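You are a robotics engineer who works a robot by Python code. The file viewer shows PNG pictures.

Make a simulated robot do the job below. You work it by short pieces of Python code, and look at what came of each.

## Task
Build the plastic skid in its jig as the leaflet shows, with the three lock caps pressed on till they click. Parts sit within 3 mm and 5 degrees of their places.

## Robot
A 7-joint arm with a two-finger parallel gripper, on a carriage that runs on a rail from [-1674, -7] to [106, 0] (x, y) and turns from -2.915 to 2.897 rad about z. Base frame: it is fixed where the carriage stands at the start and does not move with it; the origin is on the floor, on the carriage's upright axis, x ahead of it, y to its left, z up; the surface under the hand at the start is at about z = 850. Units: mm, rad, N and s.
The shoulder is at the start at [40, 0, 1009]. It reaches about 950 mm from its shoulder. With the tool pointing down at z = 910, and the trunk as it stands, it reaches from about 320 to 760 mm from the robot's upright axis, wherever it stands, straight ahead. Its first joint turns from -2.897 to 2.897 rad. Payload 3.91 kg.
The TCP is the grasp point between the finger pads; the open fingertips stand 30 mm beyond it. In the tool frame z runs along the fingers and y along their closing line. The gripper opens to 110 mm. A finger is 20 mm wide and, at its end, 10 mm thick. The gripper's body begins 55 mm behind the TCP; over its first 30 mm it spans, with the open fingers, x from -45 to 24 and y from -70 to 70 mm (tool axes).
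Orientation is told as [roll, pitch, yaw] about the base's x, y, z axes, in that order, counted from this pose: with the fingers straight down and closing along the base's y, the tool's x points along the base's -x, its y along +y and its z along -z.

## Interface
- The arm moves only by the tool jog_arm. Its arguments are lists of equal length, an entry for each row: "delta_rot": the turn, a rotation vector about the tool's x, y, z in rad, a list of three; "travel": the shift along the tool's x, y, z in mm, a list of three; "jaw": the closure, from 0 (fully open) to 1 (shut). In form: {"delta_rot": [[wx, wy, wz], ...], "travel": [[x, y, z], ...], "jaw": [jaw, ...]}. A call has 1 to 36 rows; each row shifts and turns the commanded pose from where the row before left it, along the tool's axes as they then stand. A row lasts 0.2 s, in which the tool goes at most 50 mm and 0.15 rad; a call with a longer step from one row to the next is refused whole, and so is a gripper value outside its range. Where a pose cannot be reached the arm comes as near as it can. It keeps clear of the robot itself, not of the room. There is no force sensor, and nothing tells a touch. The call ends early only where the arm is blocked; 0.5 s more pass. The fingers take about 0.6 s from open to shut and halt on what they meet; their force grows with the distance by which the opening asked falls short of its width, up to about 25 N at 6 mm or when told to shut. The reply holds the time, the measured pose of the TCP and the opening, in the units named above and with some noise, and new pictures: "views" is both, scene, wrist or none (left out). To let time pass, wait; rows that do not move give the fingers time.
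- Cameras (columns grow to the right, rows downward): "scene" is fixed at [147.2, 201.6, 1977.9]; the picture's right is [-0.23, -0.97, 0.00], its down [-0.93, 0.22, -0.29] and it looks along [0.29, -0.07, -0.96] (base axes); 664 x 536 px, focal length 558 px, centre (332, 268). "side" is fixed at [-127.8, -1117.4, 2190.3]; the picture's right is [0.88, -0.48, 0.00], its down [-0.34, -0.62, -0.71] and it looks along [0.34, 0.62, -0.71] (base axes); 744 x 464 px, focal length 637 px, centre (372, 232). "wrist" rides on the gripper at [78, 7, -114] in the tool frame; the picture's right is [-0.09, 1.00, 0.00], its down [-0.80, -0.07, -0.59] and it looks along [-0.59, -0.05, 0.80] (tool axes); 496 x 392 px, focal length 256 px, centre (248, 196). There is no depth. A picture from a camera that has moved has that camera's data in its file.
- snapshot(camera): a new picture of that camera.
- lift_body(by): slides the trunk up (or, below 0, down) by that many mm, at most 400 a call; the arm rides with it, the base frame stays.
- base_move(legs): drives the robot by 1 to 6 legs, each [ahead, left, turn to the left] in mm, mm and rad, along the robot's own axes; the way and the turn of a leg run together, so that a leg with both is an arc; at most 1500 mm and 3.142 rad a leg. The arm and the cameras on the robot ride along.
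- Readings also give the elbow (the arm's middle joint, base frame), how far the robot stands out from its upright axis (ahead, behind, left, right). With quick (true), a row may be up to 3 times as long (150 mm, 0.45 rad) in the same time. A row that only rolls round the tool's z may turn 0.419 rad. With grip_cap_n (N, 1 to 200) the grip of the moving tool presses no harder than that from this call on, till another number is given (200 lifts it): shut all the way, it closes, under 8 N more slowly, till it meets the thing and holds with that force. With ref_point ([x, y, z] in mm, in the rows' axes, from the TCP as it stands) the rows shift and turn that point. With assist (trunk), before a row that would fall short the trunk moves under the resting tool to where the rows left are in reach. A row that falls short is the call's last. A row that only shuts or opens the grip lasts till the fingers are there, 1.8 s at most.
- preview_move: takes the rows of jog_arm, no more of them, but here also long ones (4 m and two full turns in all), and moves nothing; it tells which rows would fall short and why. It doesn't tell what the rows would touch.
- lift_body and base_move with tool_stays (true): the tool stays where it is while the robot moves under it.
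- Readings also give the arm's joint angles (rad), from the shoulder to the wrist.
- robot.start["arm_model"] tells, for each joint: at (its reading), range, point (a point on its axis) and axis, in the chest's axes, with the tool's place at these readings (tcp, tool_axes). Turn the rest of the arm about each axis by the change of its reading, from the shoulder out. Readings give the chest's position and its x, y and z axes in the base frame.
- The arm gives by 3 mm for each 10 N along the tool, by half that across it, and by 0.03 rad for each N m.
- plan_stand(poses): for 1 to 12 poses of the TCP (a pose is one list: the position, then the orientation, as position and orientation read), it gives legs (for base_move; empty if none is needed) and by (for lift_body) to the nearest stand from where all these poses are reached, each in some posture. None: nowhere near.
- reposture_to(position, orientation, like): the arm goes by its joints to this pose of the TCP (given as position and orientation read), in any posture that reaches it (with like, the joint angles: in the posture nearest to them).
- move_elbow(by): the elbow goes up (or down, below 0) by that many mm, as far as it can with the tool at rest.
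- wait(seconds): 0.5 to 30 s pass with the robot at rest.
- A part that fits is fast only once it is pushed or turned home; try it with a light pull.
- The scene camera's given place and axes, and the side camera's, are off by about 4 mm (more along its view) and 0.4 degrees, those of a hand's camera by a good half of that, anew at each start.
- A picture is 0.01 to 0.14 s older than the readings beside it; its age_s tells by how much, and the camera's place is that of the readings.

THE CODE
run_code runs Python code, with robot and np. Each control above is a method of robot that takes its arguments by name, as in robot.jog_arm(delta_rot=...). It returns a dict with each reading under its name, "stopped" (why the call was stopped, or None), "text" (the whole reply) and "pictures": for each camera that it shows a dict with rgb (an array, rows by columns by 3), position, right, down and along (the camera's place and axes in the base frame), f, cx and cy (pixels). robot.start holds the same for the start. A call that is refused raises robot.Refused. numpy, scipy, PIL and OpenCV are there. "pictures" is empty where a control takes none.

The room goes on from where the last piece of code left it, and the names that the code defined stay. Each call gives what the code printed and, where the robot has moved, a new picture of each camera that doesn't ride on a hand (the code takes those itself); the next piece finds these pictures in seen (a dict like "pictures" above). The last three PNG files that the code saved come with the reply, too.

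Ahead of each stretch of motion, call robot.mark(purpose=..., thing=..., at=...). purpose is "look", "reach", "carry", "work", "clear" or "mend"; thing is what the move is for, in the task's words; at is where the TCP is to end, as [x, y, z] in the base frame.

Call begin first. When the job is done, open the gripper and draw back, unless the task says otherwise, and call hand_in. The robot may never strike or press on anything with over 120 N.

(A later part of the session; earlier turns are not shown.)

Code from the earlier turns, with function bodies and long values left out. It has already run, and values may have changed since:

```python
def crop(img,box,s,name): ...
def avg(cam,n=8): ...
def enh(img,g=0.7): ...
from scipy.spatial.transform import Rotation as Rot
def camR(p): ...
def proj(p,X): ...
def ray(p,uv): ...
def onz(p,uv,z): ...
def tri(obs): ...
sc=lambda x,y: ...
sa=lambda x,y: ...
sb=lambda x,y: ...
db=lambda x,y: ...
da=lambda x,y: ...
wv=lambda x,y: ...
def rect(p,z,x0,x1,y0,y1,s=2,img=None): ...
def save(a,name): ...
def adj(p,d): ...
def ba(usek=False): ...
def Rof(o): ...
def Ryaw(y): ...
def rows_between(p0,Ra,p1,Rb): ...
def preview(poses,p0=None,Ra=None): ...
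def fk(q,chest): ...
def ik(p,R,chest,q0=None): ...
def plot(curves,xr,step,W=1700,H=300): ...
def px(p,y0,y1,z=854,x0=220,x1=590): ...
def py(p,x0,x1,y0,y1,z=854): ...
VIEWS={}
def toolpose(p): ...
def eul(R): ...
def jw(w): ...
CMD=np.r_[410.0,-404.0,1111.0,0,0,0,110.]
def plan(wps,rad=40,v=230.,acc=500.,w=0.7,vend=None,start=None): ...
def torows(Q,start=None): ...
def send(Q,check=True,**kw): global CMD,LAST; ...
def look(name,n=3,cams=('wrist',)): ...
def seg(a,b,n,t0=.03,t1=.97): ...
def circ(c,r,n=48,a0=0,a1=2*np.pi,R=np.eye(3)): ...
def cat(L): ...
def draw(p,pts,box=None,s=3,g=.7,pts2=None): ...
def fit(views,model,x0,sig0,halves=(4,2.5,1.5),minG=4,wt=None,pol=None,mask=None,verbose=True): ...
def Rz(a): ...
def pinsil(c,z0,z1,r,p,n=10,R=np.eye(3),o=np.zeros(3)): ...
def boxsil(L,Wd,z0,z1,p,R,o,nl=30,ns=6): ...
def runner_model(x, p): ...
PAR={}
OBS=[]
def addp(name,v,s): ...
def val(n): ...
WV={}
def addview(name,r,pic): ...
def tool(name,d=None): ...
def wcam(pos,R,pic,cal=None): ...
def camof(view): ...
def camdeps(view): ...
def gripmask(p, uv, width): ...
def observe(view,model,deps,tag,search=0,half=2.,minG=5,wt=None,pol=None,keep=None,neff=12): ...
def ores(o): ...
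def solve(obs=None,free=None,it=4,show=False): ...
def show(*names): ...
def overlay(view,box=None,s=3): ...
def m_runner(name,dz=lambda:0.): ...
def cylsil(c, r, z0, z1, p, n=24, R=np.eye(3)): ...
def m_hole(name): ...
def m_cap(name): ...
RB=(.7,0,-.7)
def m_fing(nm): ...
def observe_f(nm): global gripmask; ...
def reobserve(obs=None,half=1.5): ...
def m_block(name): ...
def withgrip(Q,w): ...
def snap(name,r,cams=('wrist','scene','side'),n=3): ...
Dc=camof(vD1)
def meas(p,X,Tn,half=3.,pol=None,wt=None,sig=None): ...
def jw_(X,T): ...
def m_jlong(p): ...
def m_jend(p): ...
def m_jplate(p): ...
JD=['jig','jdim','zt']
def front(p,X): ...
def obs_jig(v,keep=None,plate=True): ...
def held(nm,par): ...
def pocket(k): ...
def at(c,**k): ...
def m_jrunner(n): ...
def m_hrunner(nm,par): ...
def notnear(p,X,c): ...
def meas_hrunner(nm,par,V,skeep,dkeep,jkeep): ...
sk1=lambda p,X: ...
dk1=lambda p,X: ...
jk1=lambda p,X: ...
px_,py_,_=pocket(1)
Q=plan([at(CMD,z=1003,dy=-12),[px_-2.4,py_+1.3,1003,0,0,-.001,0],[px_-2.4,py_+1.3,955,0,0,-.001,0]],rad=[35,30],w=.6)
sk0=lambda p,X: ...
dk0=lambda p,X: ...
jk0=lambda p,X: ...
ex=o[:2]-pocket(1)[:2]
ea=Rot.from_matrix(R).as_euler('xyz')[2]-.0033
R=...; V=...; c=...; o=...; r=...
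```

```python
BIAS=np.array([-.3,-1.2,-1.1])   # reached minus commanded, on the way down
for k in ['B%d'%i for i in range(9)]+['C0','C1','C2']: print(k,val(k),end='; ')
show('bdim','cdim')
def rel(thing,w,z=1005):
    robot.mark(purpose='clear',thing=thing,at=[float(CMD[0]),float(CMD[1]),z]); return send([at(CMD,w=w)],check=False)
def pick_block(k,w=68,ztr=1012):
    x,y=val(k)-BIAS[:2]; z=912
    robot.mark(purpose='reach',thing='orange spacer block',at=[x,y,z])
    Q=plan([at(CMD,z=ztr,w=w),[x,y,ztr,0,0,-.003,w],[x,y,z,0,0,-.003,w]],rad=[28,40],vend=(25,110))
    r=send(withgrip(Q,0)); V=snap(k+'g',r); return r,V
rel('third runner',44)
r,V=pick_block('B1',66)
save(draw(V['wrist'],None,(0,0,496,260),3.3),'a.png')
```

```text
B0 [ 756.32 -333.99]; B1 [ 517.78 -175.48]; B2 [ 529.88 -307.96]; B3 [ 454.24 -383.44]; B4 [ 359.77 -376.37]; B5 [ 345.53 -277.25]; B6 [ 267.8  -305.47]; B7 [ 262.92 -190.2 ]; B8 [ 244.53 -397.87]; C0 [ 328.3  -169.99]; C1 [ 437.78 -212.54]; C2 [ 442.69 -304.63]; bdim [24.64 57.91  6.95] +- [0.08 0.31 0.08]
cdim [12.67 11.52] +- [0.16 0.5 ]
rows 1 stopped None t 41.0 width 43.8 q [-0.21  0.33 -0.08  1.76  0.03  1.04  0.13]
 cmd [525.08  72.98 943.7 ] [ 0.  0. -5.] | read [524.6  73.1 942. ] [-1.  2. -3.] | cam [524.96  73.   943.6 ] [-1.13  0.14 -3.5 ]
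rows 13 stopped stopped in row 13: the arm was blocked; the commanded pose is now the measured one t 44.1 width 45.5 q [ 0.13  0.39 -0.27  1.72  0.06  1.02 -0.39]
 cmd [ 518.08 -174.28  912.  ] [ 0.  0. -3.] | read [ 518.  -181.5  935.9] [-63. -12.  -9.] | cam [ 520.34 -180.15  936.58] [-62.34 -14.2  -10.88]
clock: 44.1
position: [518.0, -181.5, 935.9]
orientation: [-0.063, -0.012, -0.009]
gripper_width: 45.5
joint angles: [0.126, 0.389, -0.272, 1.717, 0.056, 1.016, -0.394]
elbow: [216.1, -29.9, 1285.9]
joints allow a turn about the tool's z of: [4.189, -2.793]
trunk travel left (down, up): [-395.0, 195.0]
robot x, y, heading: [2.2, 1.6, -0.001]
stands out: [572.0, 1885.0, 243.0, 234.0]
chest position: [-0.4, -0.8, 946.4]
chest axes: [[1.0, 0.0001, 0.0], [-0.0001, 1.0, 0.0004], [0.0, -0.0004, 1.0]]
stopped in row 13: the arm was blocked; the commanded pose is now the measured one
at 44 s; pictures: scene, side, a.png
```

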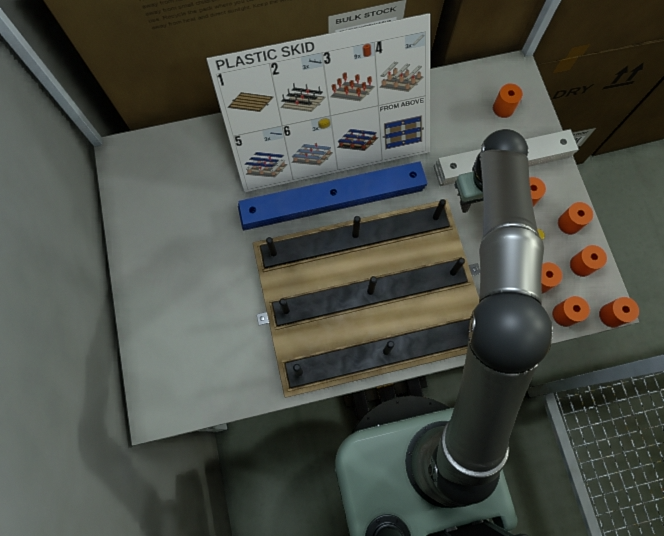

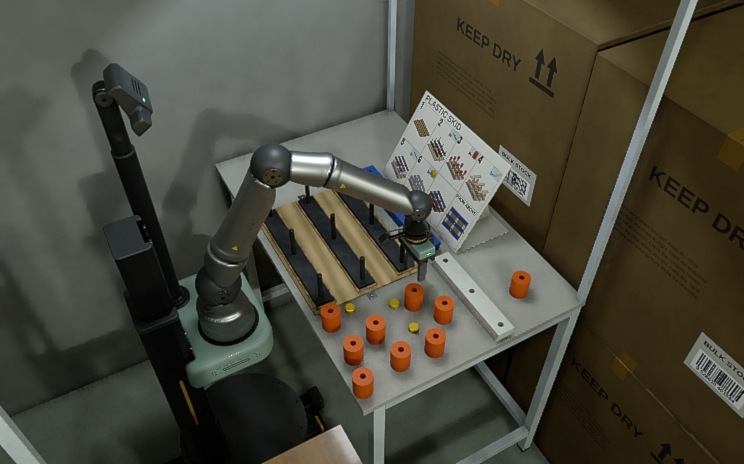

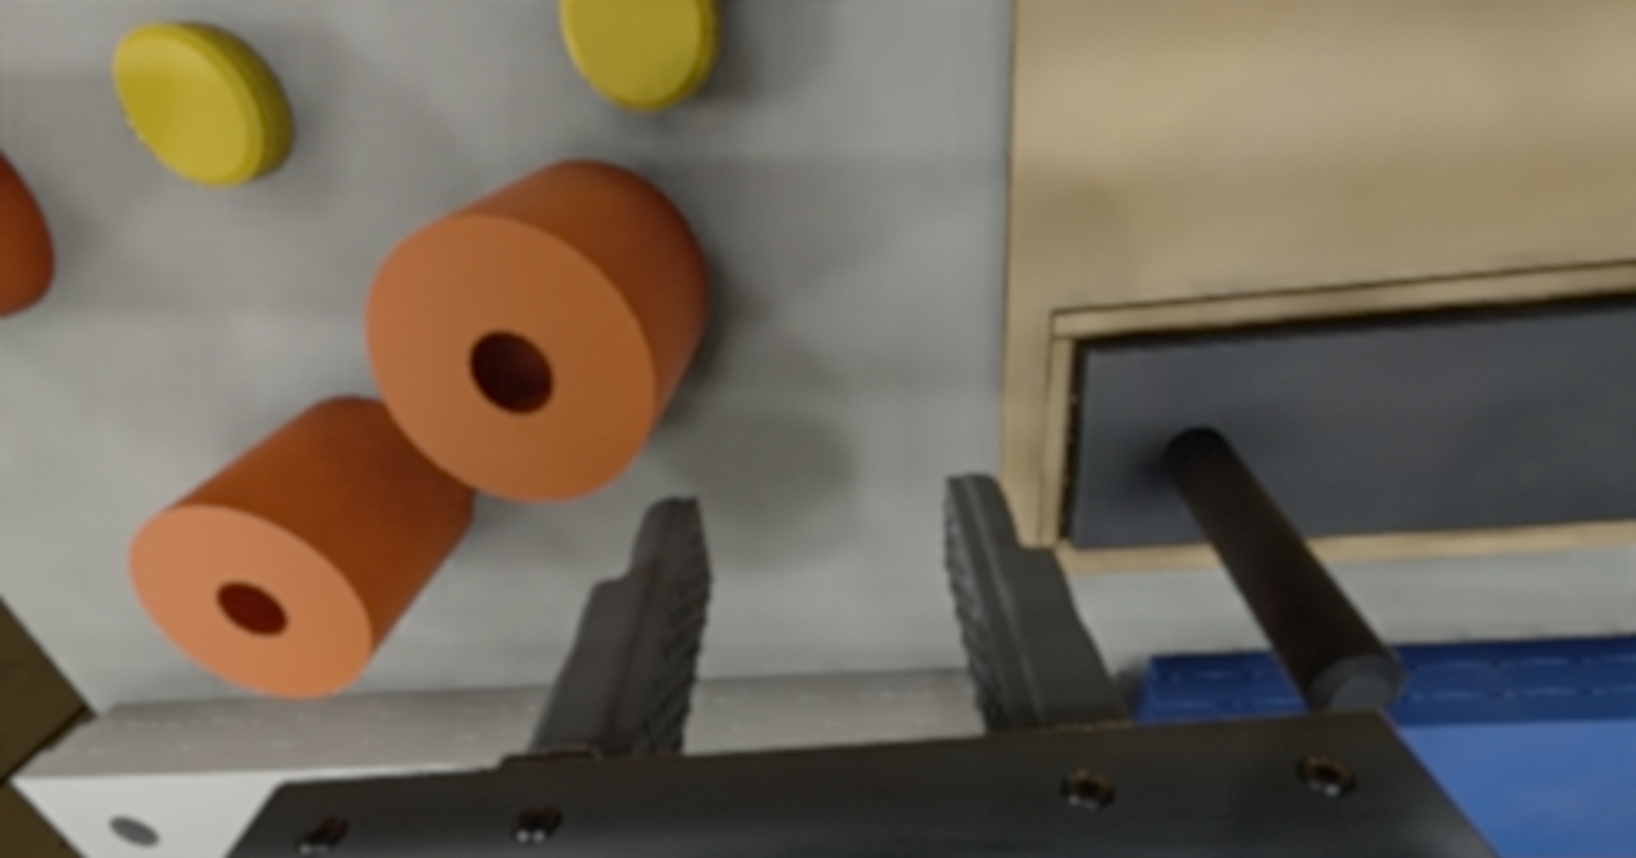

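```python
x,y=val('B1')-BIAS[:2]; st=np.array([525.08,72.98,943.7,0,0,-.005,44])
print(plan([at(st,z=1012,w=66),[x,y,1012,0,0,-.003,66],[x,y,912,0,0,-.003,66]],rad=[28,40],vend=(25,110),start=st)[:,[0,1,2,6]])
pw=camof(('wrist','B1g')); print('B1 now',onz(pw,np.array([511,372])/3.3,908.8),'B2',onz(pw,np.array([252,608])/3.3,908.8),'C2',onz(pw,np.array([190,103])/3.3,862.4))
save(np.hstack([draw(D,None,(370,250,470,345),8) for D in (VIEWS['r0s']['side'],V['side'])]),'a.png')
save(np.hstack([draw(D,None,(235,170,490,400),3.3) for D in (VIEWS['r0s']['scene'],V['scene'])]),'b.png')
```

```text
[[ 525.08   72.98  957.55   48.46]
 [ 525.07   72.68  989.53   58.76]
 [ 524.68   58.76 1009.69   65.26]
 [ 523.66   22.71 1012.     66.  ]
 [ 522.36  -22.99 1012.     66.  ]
 [ 521.07  -68.68 1012.     66.  ]
 [ 519.77 -114.38 1012.     66.  ]
 [ 518.64 -154.41 1008.52   66.  ]
 [ 518.12 -172.68  986.39   66.  ]
 [ 518.08 -174.28  948.81   66.  ]
 [ 518.08 -174.28  924.84   66.  ]
 [ 518.08 -174.28  912.     66.  ]]
B1 now [ 481.92 -234.61  908.8 ] B2 [ 527.68 -308.7   908.8 ] C2 [ 439.49 -303.71  862.4 ]
at 44 s; pictures: a.png, b.png
```

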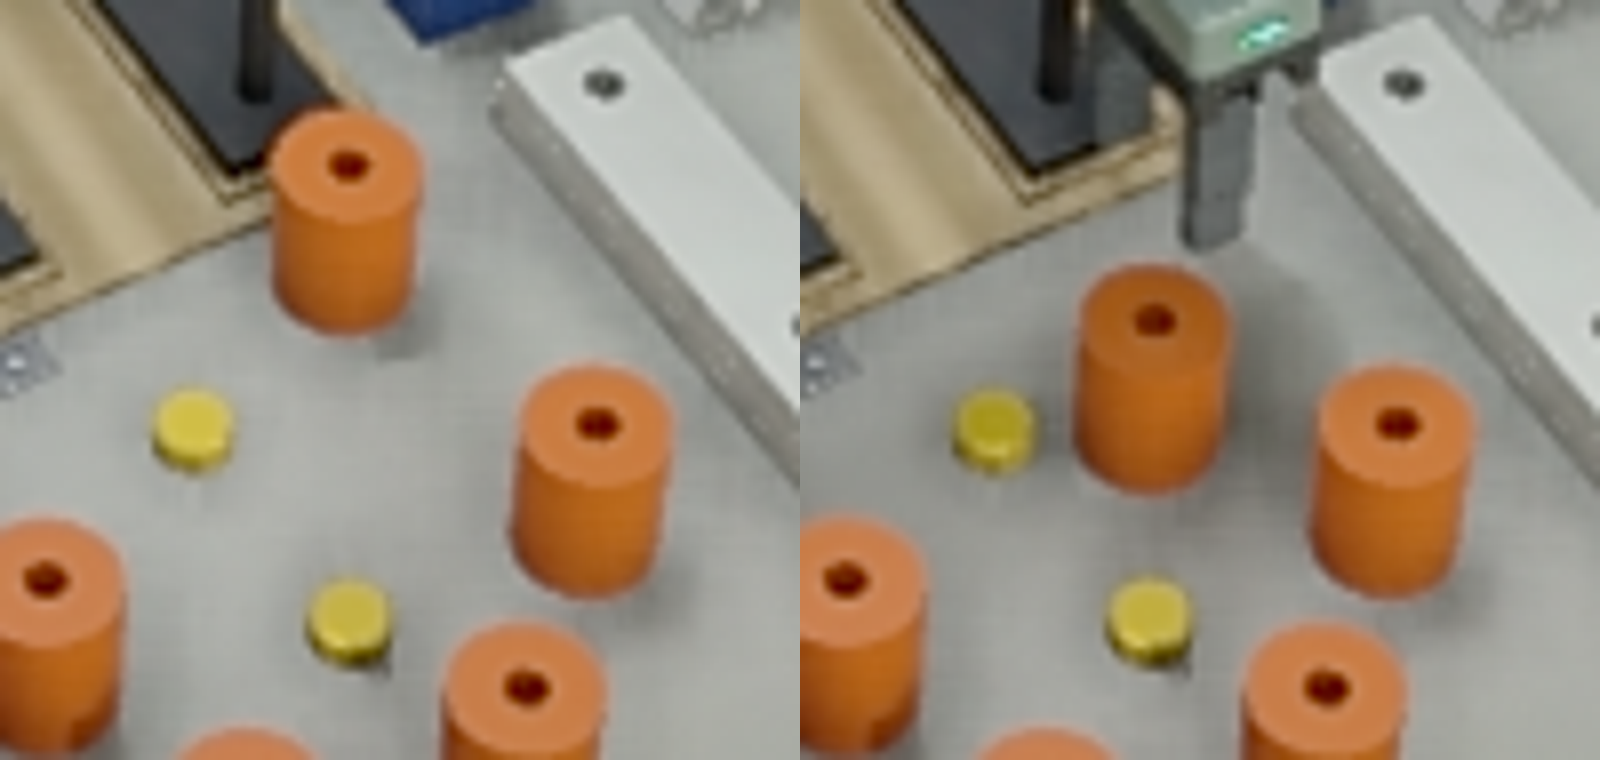

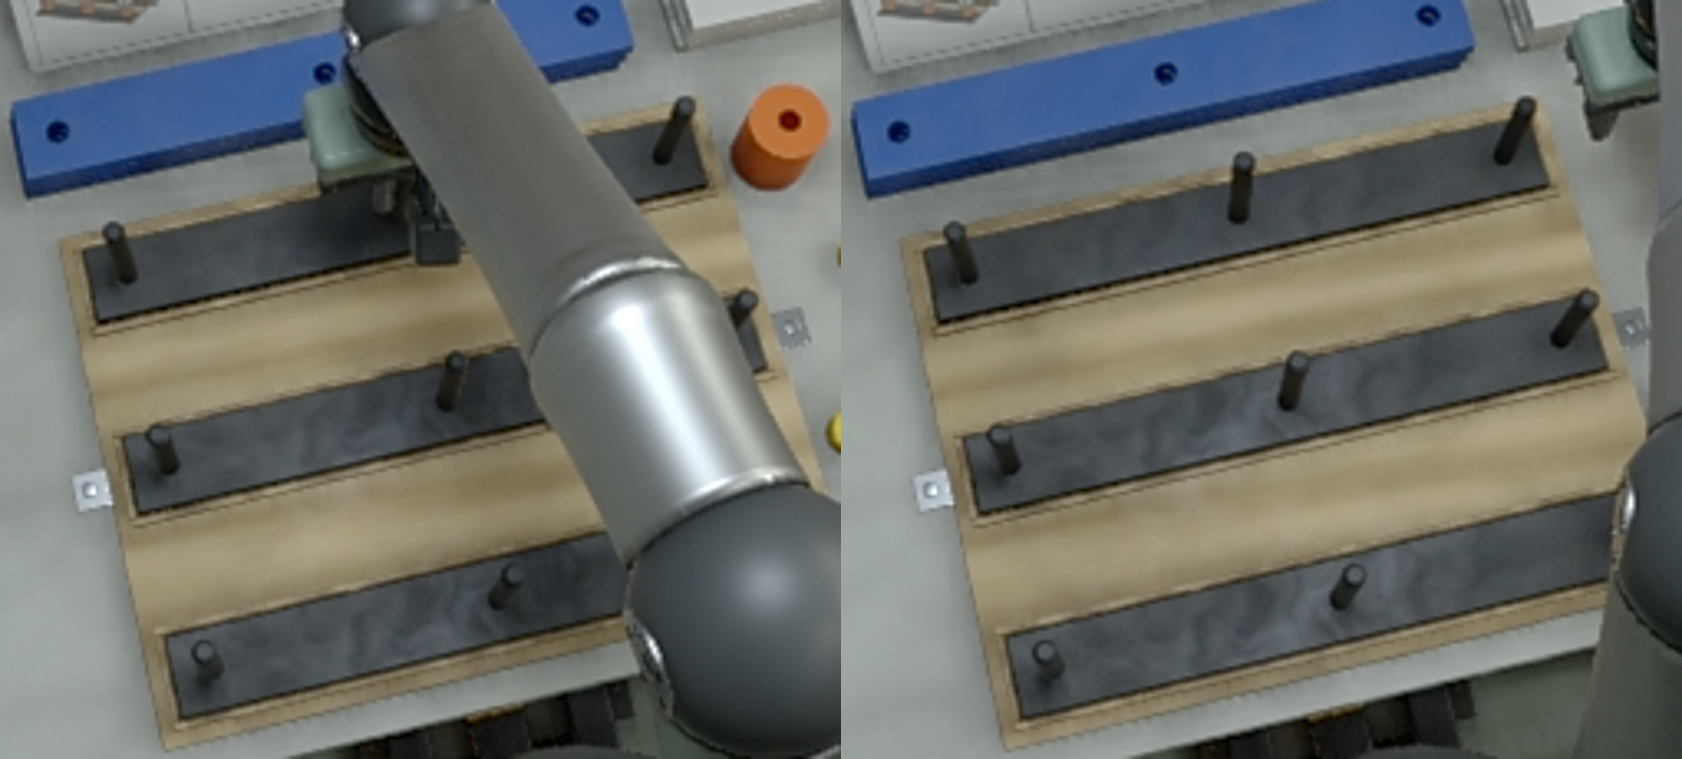

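```python
PAR['tool_B1g']['s']=np.array([2,2,2,.004,.004,.004])
addp('B1n',[484,-235],[10,10]); vw=('wrist','B1g')
def obs_block(v,k,search=3):
    observe(v,m_block(k),[k,'zt','bdim'],k,search=search,wt=RB,minG=10); observe(v,m_hole(k),[k,'zt','bdim'],k+'h',search=search,minG=10,neff=5)
obs_block(vw,'B2',5); obs_block(vw,'B1n',5); obs_block(('side',V['side']),'B1n')
obs_jig(vw,lambda p,X:(X[:,0]>480)&(X[:,0]<499)|(X[:,0]>563)|(X[:,1]<-140))
def solve_new(nm,extra=(),show_=False,reobs=True):
    sel=lambda:[o for o in OBS if 'tool_'+nm in o['deps'] or any(e in o['deps'] for e in extra)]
    fr=lambda d:d=='tool_'+nm or d in extra or d.startswith('bias')
    solve(sel(),fr)
    if reobs: reobserve(sel()); solve(sel(),fr,show=show_)
solve_new('B1g',['B1n'],True); show('tool_B1g','B1n'); tp,tR=tool('B1g'); print(tp,eul(tR)*1000)
CMD=np.r_[tp-BIAS,eul(tR)-[0,0,.003],45.5]
x,y=val('B1n')-BIAS[:2]
robot.mark(purpose='mend',thing='orange spacer block that was shoved aside',at=[x,y,958])
Q=plan([at(CMD,z=975,w=76,roll=-.03),[x,y,975,0,0,-.003,76],[x,y,958,0,0,-.003,76]],rad=[18,14],v=130)
r=send(Q); V=snap('B1h',r)
obs_block(('wrist','B1h'),'B1n',6); obs_block(('wrist','B1h'),'B2',6); PAR['tool_B1h']['s'][:3]=1; solve_new('B1h',['B1n'],True)
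tp,tR=tool('B1h'); print(tp,eul(tR)*1000,val('B1n'))
save(overlay(('wrist','B1h'),(0,0,496,260),3.3),'a.png')
```

```text
wrist B1g B2 24 med 0.08 | wrist B1g B2h 20 med 0.09 | wrist B1g B1n 19 med 0.11 | wrist B1g B1nh 20 med 0.15 | side  B1n 24 med 0.05 | side  B1nh 20 med 0.06 | wrist B1g jp 12 med 0.03 | 
tool_B1g [1.75 0.54 0.44 4.77 0.82 0.9 ] +- [0.27 0.23 0.27 2.1  2.76 1.56]
B1n [ 484.1  -234.08] +- [0.14 0.2 ]
[ 519.75 -180.96  936.34] [-58.24 -11.14  -8.16]
rows 6 stopped None t 45.8 width 75.4 q [ 0.26  0.36 -0.28  1.7   0.12  1.09 -0.58]
 cmd [ 484.4  -232.88  958.  ] [ 0.  0. -3.] | read [ 484.5 -234.1  957.2] [ 1. -6.  0.] | cam [ 484.93 -231.75  957.79] [ 2.82 -6.44 -0.97]
wrist B1g B1n 19 med 0.11 | wrist B1g B1nh 20 med 0.15 | side  B1n 24 med 0.05 | side  B1nh 20 med 0.06 | wrist B1h B1n 24 med 0.10 | wrist B1h B1nh 20 med 0.15 | 
[ 484.27 -233.18  957.27] [ 1.1  -6.04 -0.  ] [ 484.1  -234.08]
at 46 s; pictures: scene, side, a.png
```

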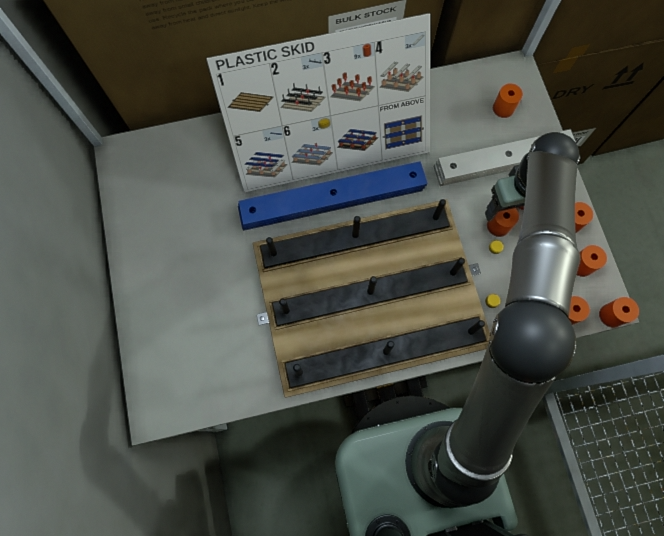

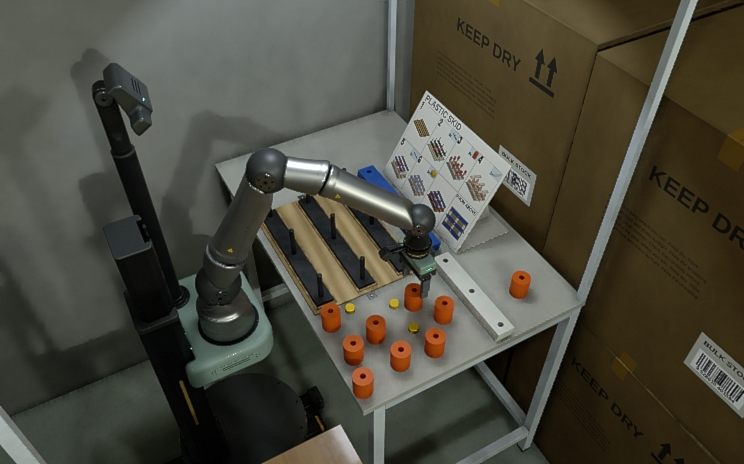

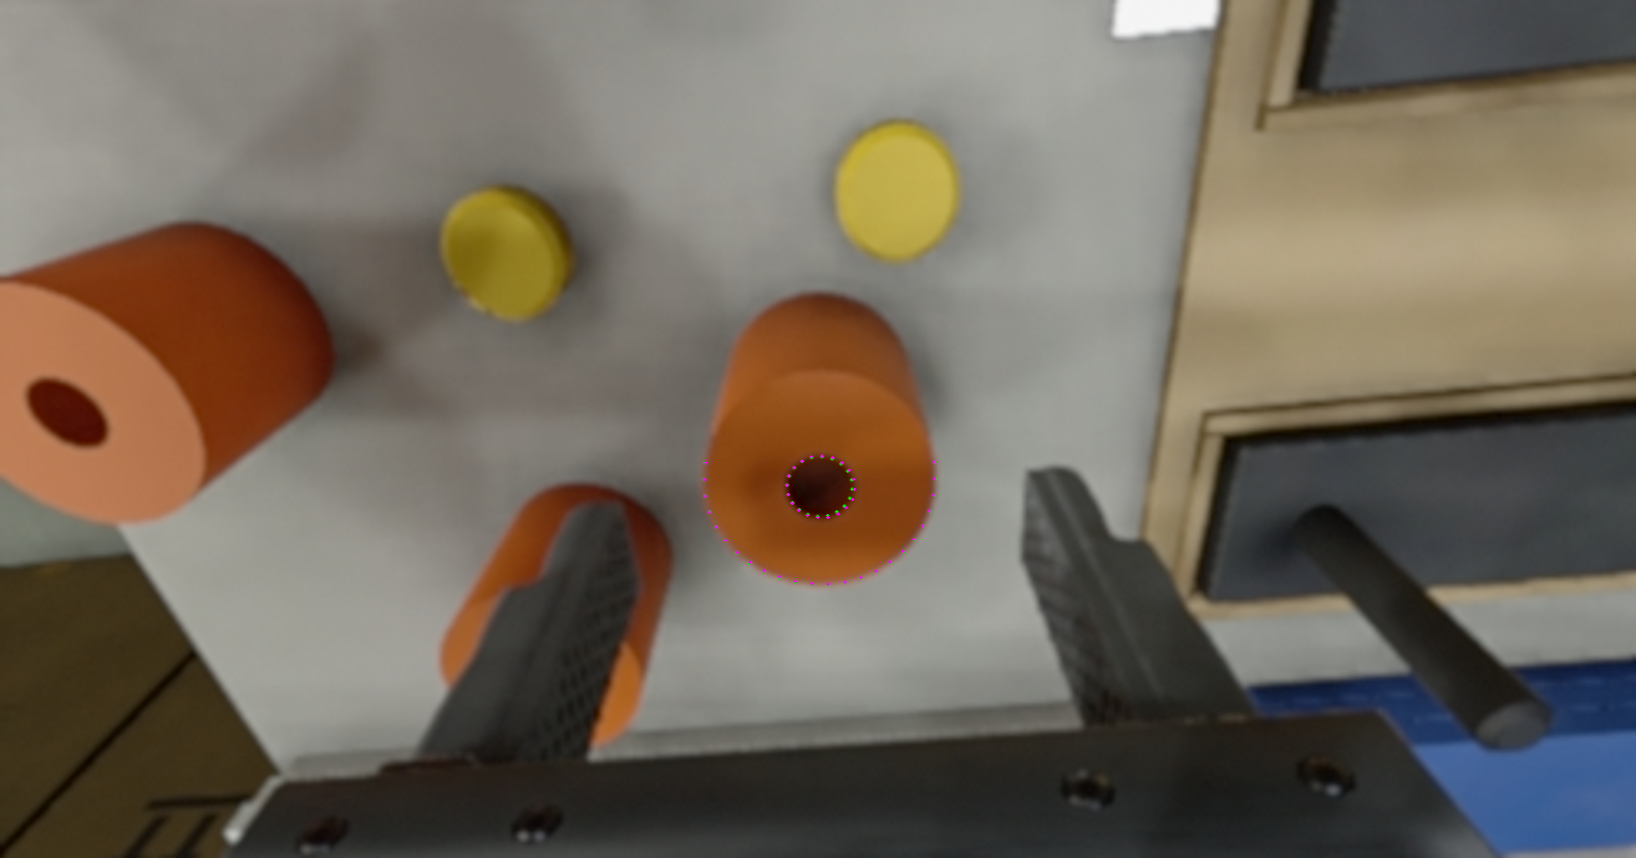

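```python
CMD[3:6]=[.001,-.005,0.0]; BIAS=np.array([0,-.3,-.8])
robot.mark(purpose='reach',thing='orange spacer block',at=[484.1,-233.8,912])
r=send(plan([at(CMD,dx=-.2,dy=-.9,z=912,roll=0,pitch=0,w=70)],v=130))
r=send([at(CMD,w=0)],check=False); V=snap('B1c',r)
# seated runners and their pins
addp('J0',[275.7,71.6,.003],[2,2,.01]); addp('J1',[400.8,71.8,.003],[2,2,.01]); addp('J2',[525.8,72.6,.003],[2,2,.01]); addp('jz',8,1.5); addp('pinh',[83,93,1.5],[2,2,.5])
def pinpos(i,k):   # row i (0 near), k=-1 right, 0 middle, 1 left -> x,y,top
    x,y,a=val('J%d'%i); p=val('rdim')[3]*k
    return np.array([x-p*np.sin(a),y+p*np.cos(a),rtop()+val('pinh')[0 if k else 1]])
def rtop(): return val('zt')[0]+val('jz')[0]+val('rdim')[2]
def m_pin(i,k,z0=25):
    def f(p):
        P=pinpos(i,k); rp=val('rdim')[4]; ch=val('pinh')[2]
        a=pinsil(P[:2],rtop()+z0,P[2]-4,rp,p,8)
        cam=np.array(p['position'])-P; an=np.arctan2(cam[1],cam[0])
        steep=np.hypot(cam[0],cam[1])<cam[2]
        b=circ(P-[0,0,ch],rp,10,an+1.9,an+2*np.pi-1.9) if steep else circ(P,rp-ch,10,an+2.3,an+2*np.pi-2.3)
        return cat([(a[0],a[1]),b])
    return f
def m_jtop(i):
    def f(p):
        x,y,a=val('J%d'%i); L,Wd,th,pi,rp=val('rdim'); return boxsil(Wd,L,0,0,p,Rz(a),np.array([x,y,rtop()]),8,24)
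    return f
PD=['zt','jz','rdim','pinh']
Vg=VIEWS['B1g']
for i in range(3):
    for k in(-1,0,1):
        if (i,k)!=(0,-1): observe(('scene',Vg['scene']),m_pin(i,k),PD+['J%d'%i],'p%d%d'%(i,k),half=1.5,minG=8,neff=6)
        if i==0: observe(('scene',VIEWS['r0h']['scene']),m_pin(0,-1),PD+['J0'],'p0-1',half=1.5,minG=8,neff=6)
        if i<2: observe(('side',VIEWS['r0h']['side']),m_pin(i,k),PD+['J%d'%i],'p%d%d'%(i,k),half=1.5,minG=8,neff=6)
for nm in('B1g','B1h','B1c'): observe(('wrist',nm),m_pin(2,-1,10),PD+['J2'],'p2-1',search=3,minG=6,neff=8)
PAR['tool_B1c']['s'][:3]=1; obs_block(('wrist','B1c'),'B3',3)
for nm in('B1h','B1c'):
    for k in('C1','C2'): observe(('wrist',nm),m_cap(k),[k,'zt','cdim'],k,search=3,wt=RB,minG=8,neff=6)
solve(); reobserve([o for o in OBS if 'pinh' in o['deps']]); solve()
show('J0','J1','J2','jz','pinh','rdim','zt','cal_wrist','bdim')
print([ (o['key'][0],o['key'][2],round(np.median(np.abs(ores(o))),2),round(val(o['bn'])[0],2)) for o in OBS if 'pinh' in o['deps']])
save(overlay(('wrist','B1c'),(0,0,496,260),3.3),'a.png'); save(overlay(('scene',Vg['scene']),(250,190,490,400),6),'b.png')
```

```text
rows 3 stopped None t 46.8 width 69.7 q [ 0.27  0.41 -0.27  1.76  0.13  1.   -0.6 ]
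 cmd [ 484.2  -233.78  912.  ] [0. 0. 0.] | read [ 483.3 -234.6  910.3] [5. 5. 0.] | cam [ 484.56 -233.56  911.55] [ 3.76  2.93 -1.21]
rows 1 stopped None t 47.7 width 49.1 q [ 0.27  0.41 -0.27  1.76  0.13  1.   -0.6 ]
 cmd [ 484.2  -233.78  912.  ] [0. 0. 0.] | read [ 483.2 -234.6  910.4] [5. 5. 0.] | cam [ 484.5  -233.58  911.57] [ 3.73  2.57 -1.33]
J0 [275.16  71.53   3.86] +- [0.26 0.28 1.13]
J1 [400.65  71.72   2.65] +- [0.27 0.25 1.23]
J2 [526.06  72.48   1.17] +- [0.33 0.24 1.6 ]
jz [8.67] +- [1.08]
pinh [83.29 93.9   1.42] +- [1.1  1.13 0.48]
rdim [400.34  49.88   9.31 175.01   6.52] +- [0.26 0.13 0.32 0.11 0.04]
zt [851.12] +- [0.46]
cal_wrist [-0.88  0.21 -2.73  0.38  3.26 -2.12] +- [0.1  0.21 0.32 0.85 0.55 0.5 ]
bdim [24.66 57.49  7.04] +- [0.06 0.28 0.06]
[('side', 'p0-1', np.float64(0.06), np.float64(-0.04)), ('scene', 'p00', np.float64(0.13), np.float64(-0.07)), ('side', 'p00', np.float64(0.1), np.float64(-0.03)), ('scene', 'p01', np.float64(0.1), np.float64(-0.13)), ('scene', 'p0-1', np.float64(0.1), np.float64(0.05)), ('side', 'p01', np.float64(0.08), np.float64(0.07)), ('scene', 'p1-1', np.float64(0.1), np.float64(0.06)), ('side', 'p1-1', np.float64(0.06), np.float64(-0.01)), ('scene', 'p10', np.float64(0.06), np.float64(-0.0)), ('side', 'p10', np.float64(0.11), np.float64(-0.05)), ('scene', 'p11', np.float64(0.14), np.float64(-0.03)), ('side', 'p11', np.float64(0.04), np.float64(0.14)), ('scene', 'p2-1', np.float64(0.11), np.float64(0.11)), ('scene', 'p20', np.float64(0.09), np.float64(0.06)), ('scene', 'p21', np.float64(0.09), np.float64(0.11)), ('wrist', 'p2-1', np.float64(0.08), np.float64(-0.15)), ('wrist', 'p2-1', np.float64(0.13), np.float64(0.03)), ('wrist', 'p2-1', np.float64(0.13), np.float64(-0.18))]
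at 48 s; pictures: scene, side, a.png, b.png
```

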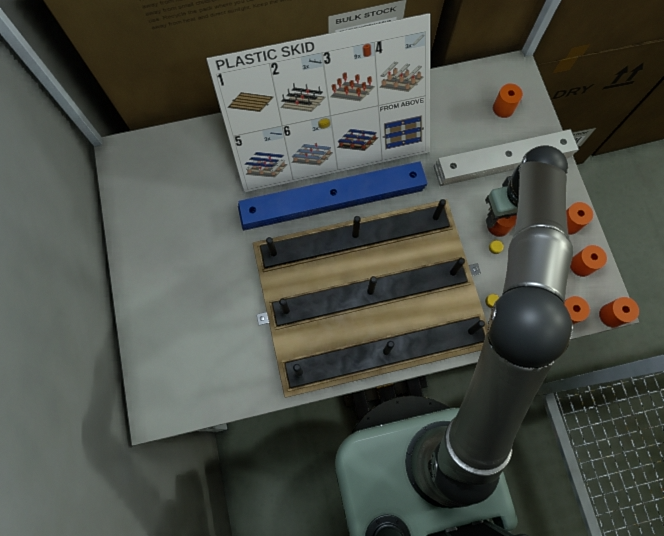

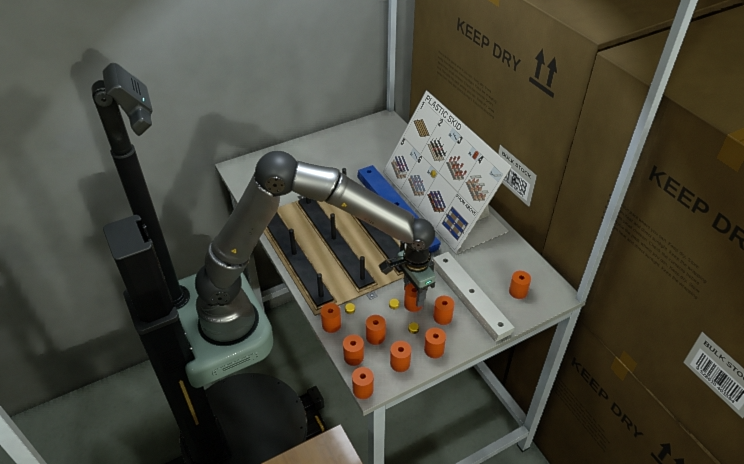

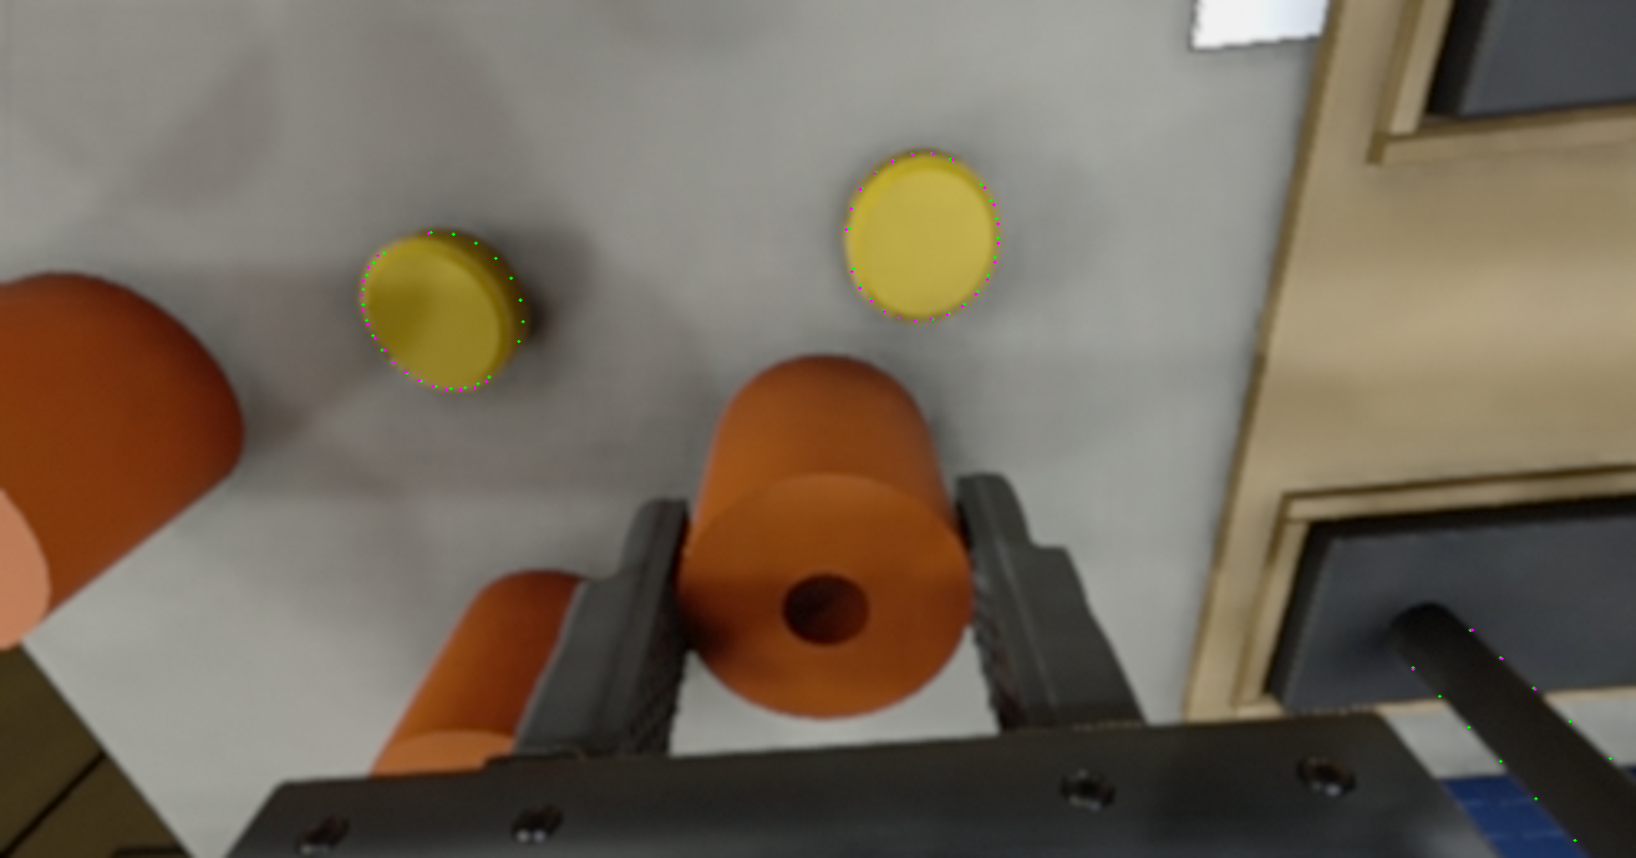

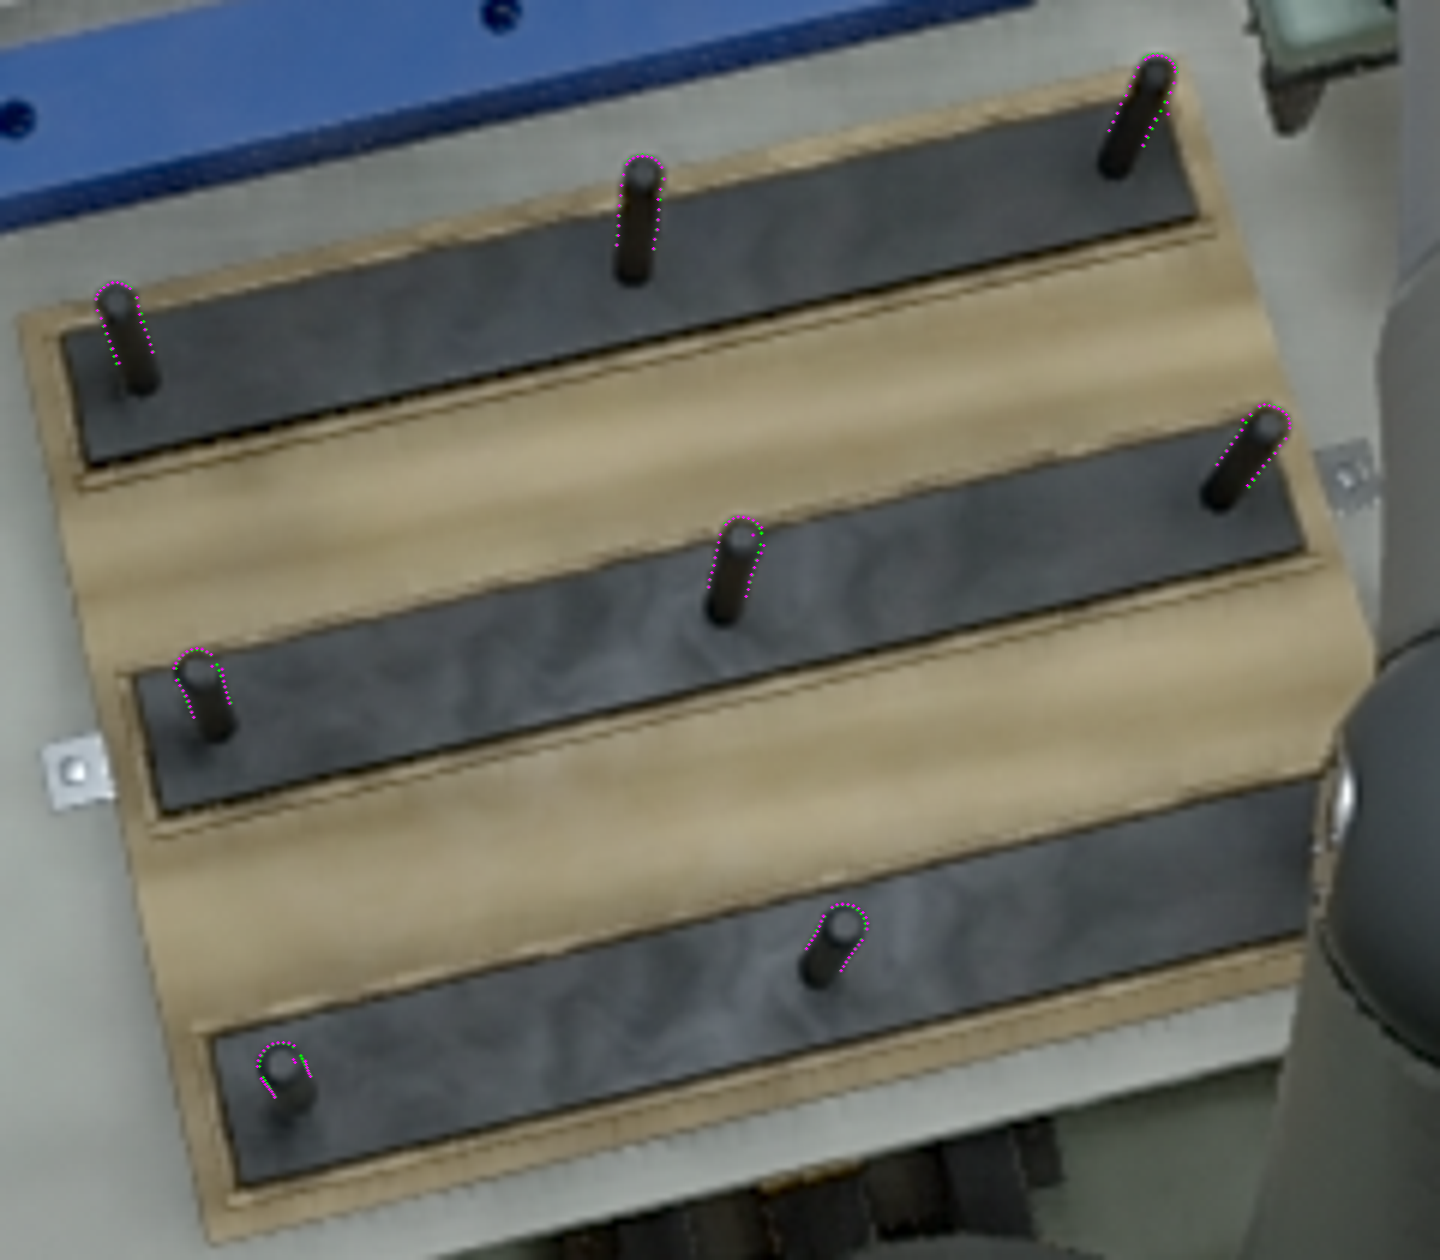

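```python
PLACED={}   # (i,k)->True once a block is on
TABLE_BLOCKS=['B0','B2','B3','B4','B5','B6','B7','B8']
BOXES=[]    # (centre, R, half sizes) of boards in the way
def segdist(C,X,a,b):  # distance between sight lines C->X and segment ab, and the place along the sight line
    t=np.linspace(0,1,max(3,int(np.linalg.norm(b-a)/4)))[:,None]; S=a+(b-a)*t
    D=X-C; L=np.linalg.norm(D,axis=1); D=D/L[:,None]; s=np.clip((S-C)@D.T,0,L)   # m x n
    d=np.linalg.norm(S[:,None]-(C+s[...,None]*D[None]),axis=2); return d.min(0)
def hid_cyl(C,X,c,r,z0,z1):
    D=X-C; z=np.linspace(z0,z1,max(3,int((z1-z0)/2))); s=(z[:,None]-C[2])/D[:,2]
    P=C[:2]+s[...,None]*D[None,:,:2]; return ((np.linalg.norm(P-np.array(c[:2]),axis=2)<r)&(s>0)&(s<1.02)).any(0)
def hid_box(C,X,c,R,h):
    o=(C-c)@R; D=(X-C)@R; D=np.where(np.abs(D)<1e-9,1e-9,D); t0=(-h-o)/D; t1=(h-o)/D
    a=np.minimum(t0,t1).max(1); b=np.maximum(t0,t1).min(1); return (a<b)&(a<1.02)&(b>0)
def armhid(C,X,rd):
    tp,tR,pts=fk(rd['joint angles'],np.array(rd['chest position'])); h=np.zeros(len(X),bool)
    for a,b,rr in [(pts[0],pts[1],95),(pts[1],pts[3],68),(pts[3],pts[4],62),(pts[4],pts[5],50),(pts[5],tp-tR[:,2]*120,45)]: h|=segdist(C,X,a,b)<rr
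    h|=hid_box(C,X,tp+tR@[-10,0,-90],tR,np.array([41,77,41.])); h|=hid_box(C,X,tp+tR@[60,5,-125],tR,np.array([48,24,34.]))
    for sg in(1,-1): h|=hid_box(C,X,tp+tR@[0,sg*(rd['gripper_width']/2+7),-12],tR,np.array([14,11,46.]))
    return h
def vis(nm,skip=(),extra=None,m=2.5):
    placed=dict(PLACED); tb=list(TABLE_BLOCKS); boxes=list(BOXES); rd=WV[nm]['r']
    def f(p,X):
        C=np.array(p['position']); h=np.zeros(len(X),bool); zt=val('zt')[0]
        if p['f']>400: h|=armhid(C,X,rd)
        for i in range(3):
            for k in(-1,0,1):
                P=pinpos(i,k)
                if ('p',i,k) not in skip: h|=hid_cyl(C,X,P,6.5+m,rtop(),P[2]+1)
                if (i,k) in placed and ('b',i,k) not in skip: h|=hid_cyl(C,X,P,24.7+m,rtop(),rtop()+58)
        for k in tb:
            if k not in skip: h|=hid_cyl(C,X,val(k),24.7+m,zt,zt+58.5)
        for j,(c,R,hh) in enumerate(boxes):
            if ('x',j) not in skip: h|=hid_box(C,X,c,R,hh+[m,m,0])
        if extra is not None: h|=extra(C,X)
        return ~h
    return f
def inview(view,X,mrg=0):
    p=camof(view); u=proj(p,X); d=(np.array(X)-p['position'])@p['along']
    return d>20 and -mrg<u[0]<496+mrg and -mrg<u[1]<225+mrg
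def m_jfar(i):
    def f(p):
        x,y,a=val('J%d'%i); L,Wd,th,pi,rp=val('rdim'); X,T=seg([Wd/2,-L/2,0],[Wd/2,L/2,0],30); R=Rz(a); return X@R.T+[x,y,rtop()],T@R.T
    return f
def m_jnearrim(p):
    pi,w,t,L,tp,h=val('jdim'); z=tp+h/2
    return jw_(*cat([seg([k*pi-w/2-t,-L/2,z],[k*pi-w/2-t,L/2,z],30) for k in(-1,0,1)]))
def obs_skid(nm,extra=None,search=2):
    v=('wrist',nm); kv=vis(nm,extra=extra); p=camof(v); C=p['position']
    observe(v,m_jnearrim,JD,'jl',half=3,minG=4,pol='valley',keep=lambda p,X:kv(p,X)&(X[:,0]>p['position'][0]+25),neff=15)
    observe(v,m_jplate,JD+['jplate'],'jp',half=3,minG=4,wt=RB,keep=lambda p,X:kv(p,X)&((X[:,0]>560)|(np.abs(X[:,1]-72)>208)|(X[:,0]<240)),neff=12)
    for i in range(3):
        if val('J%d'%i)[0]>C[0]: observe(v,m_jfar(i),PD+['J%d'%i],'jf%d'%i,half=3,minG=8,keep=kv,neff=10)
        for k in(-1,0,1):
            P=pinpos(i,k)
            if inview(v,P-[0,0,20],60):
                z0=62 if (i,k) in PLACED else 10
                observe(v,m_pin(i,k,z0),PD+['J%d'%i],'p%d%d'%(i,k),half=3,minG=6,neff=8,keep=vis(nm,[('p',i,k),('b',i,k)],extra))
def m_hblock(nm,par,part):
    def f(p):
        o,R=held(nm,par); r,h,rh=val('bdim')
        if part=='hole': return circ(o,rh,24,R=R)
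        if part=='top': X,T=cylsil(o,r,-h,0,p,30,R); return X[:30],T[:30]
        if part=='side': return pinsil((0,0),-h+3,-3,r,p,12,R,o)
        if part=='foot': X,T=cylsil(o,r,-h,0,p,30,R); return X[30:],T[30:]
    return f
def obs_hblock(nm,par,V):
    v=('wrist',nm); d=[par,'bdim']
    observe(v,m_hblock(nm,par,'hole'),d,'hh',search=3,minG=6,neff=8)
    observe(v,m_hblock(nm,par,'top'),d,'ht',search=2,minG=8,wt=RB,neff=10)
    observe(v,m_hblock(nm,par,'side'),d,'hs',half=2.5,minG=8,wt=RB,neff=6)
    observe(v,m_hblock(nm,par,'foot'),d,'hf',half=2.5,minG=8,wt=RB,neff=3)
    kv=vis(nm,m=1)
    for c in('side','scene'):
        for part in('side','foot'): observe((c,V[c]),m_hblock(nm,par,part),d+['tool_'+nm],'h'+part,half=1.5,minG=8,wt=RB,neff=3,keep=kv)
def block_err(nm,par,i,k):
    o,R=held(nm,par); b=o-R[:,2]*val('bdim')[1]; P=pinpos(i,k)
    print('block top',o,'foot',b,'tilt',Rot.from_matrix(R).as_euler('xyz')[:2]*1000,'pin',P,'err',b-P,'| tool-cmd',tool(nm)[0]-WV[nm]['cmd'][:3]); return b-P,o,b
def hover_block(name,i,k,inhand=(0,0,1.8,0,0,0),ztr=1042,gap=8):
    P=pinpos(i,k); x,y=P[:2]-BIAS[:2]+[inhand[0],0]; z=P[2]+gap+inhand[2]+57.5-BIAS[2]
    robot.mark(purpose='carry',thing='orange spacer block onto its pin',at=[x,y,float(rtop()+57.5+inhand[2])])
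    ztr=max(ztr,z+18)
    r=send(plan([at(CMD,z=ztr),[x,y,ztr,0,0,0,0],[x,y,z,0,0,0,0]],rad=[35,20]))
    return r
def measure_block(name,i,k,r,inhand=(0,0,1.8,0,0,0),sg=(1,.5,1,.003,.008,.001)):
    V=snap(name,r); par='h'+name; addp(par,inhand,sg); PAR['tool_'+name]['s']=np.array([1,1,.8,.0013,.0013,.0013])
    o,R=held(name,par); ex=lambda C,X:hid_cyl(C,X,o,28,o[2]-59,o[2]+1)
    obs_skid(name,ex); obs_hblock(name,par,V); solve_new(name,[par],True); show(par,'tool_'+name)
    return block_err(name,par,i,k)
r=hover_block('b21',2,1); e,o,b=measure_block('b21',2,1,r)
save(overlay(('wrist','b21'),(0,0,496,240),3.3),'a.png'); u=proj(Dc,o); save(overlay(('side',VIEWS['b21']['side']),(u[0]-40,u[1]-30,u[0]+40,u[1]+70),8),'b.png')
```

```text
rows 17 stopped None t 51.5 width 49.1 q [-0.43  0.41  0.05  1.42 -0.01  1.31  0.48]
 cmd [ 525.86  247.79 1020.5 ] [0. 0. 0.] | read [ 525.4  246.9 1021.2] [5. 5. 0.] | cam [ 525.28  249.37 1022.09] [ 4.54  3.58 -1.94]
wrist b21 jl 21 med 0.08 | wrist b21 jp 25 med 0.10 | wrist b21 jf2 13 med 0.14 | wrist b21 p20 26 med 0.11 | wrist b21 hh 24 med 0.12 | wrist b21 ht 17 med 0.14 | wrist b21 hs 7 med 0.10 | wrist b21 hf 12 med 0.13 | side  hside 8 med 0.26 | side  hfoot 12 med 0.16 | 
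hb21 [-0.26  0.05  2.35  2.26 15.6  -0.  ] +- [0.29 0.07 0.41 1.82 4.25 1.  ]
tool_b21 [ 0.74 -0.18 -0.92  0.36 -0.82 -0.25] +- [0.19 0.25 0.23 1.19 1.09 0.6 ]
block top [ 526.39  246.78 1017.93] foot [525.25 246.96 960.45] tilt [ 3.1  19.78] pin [525.86 247.49 952.4 ] err [-0.61 -0.53  8.05] | tool-cmd [ 0.28 -1.08 -0.22]
at 52 s; pictures: scene, side, a.png, b.png
```

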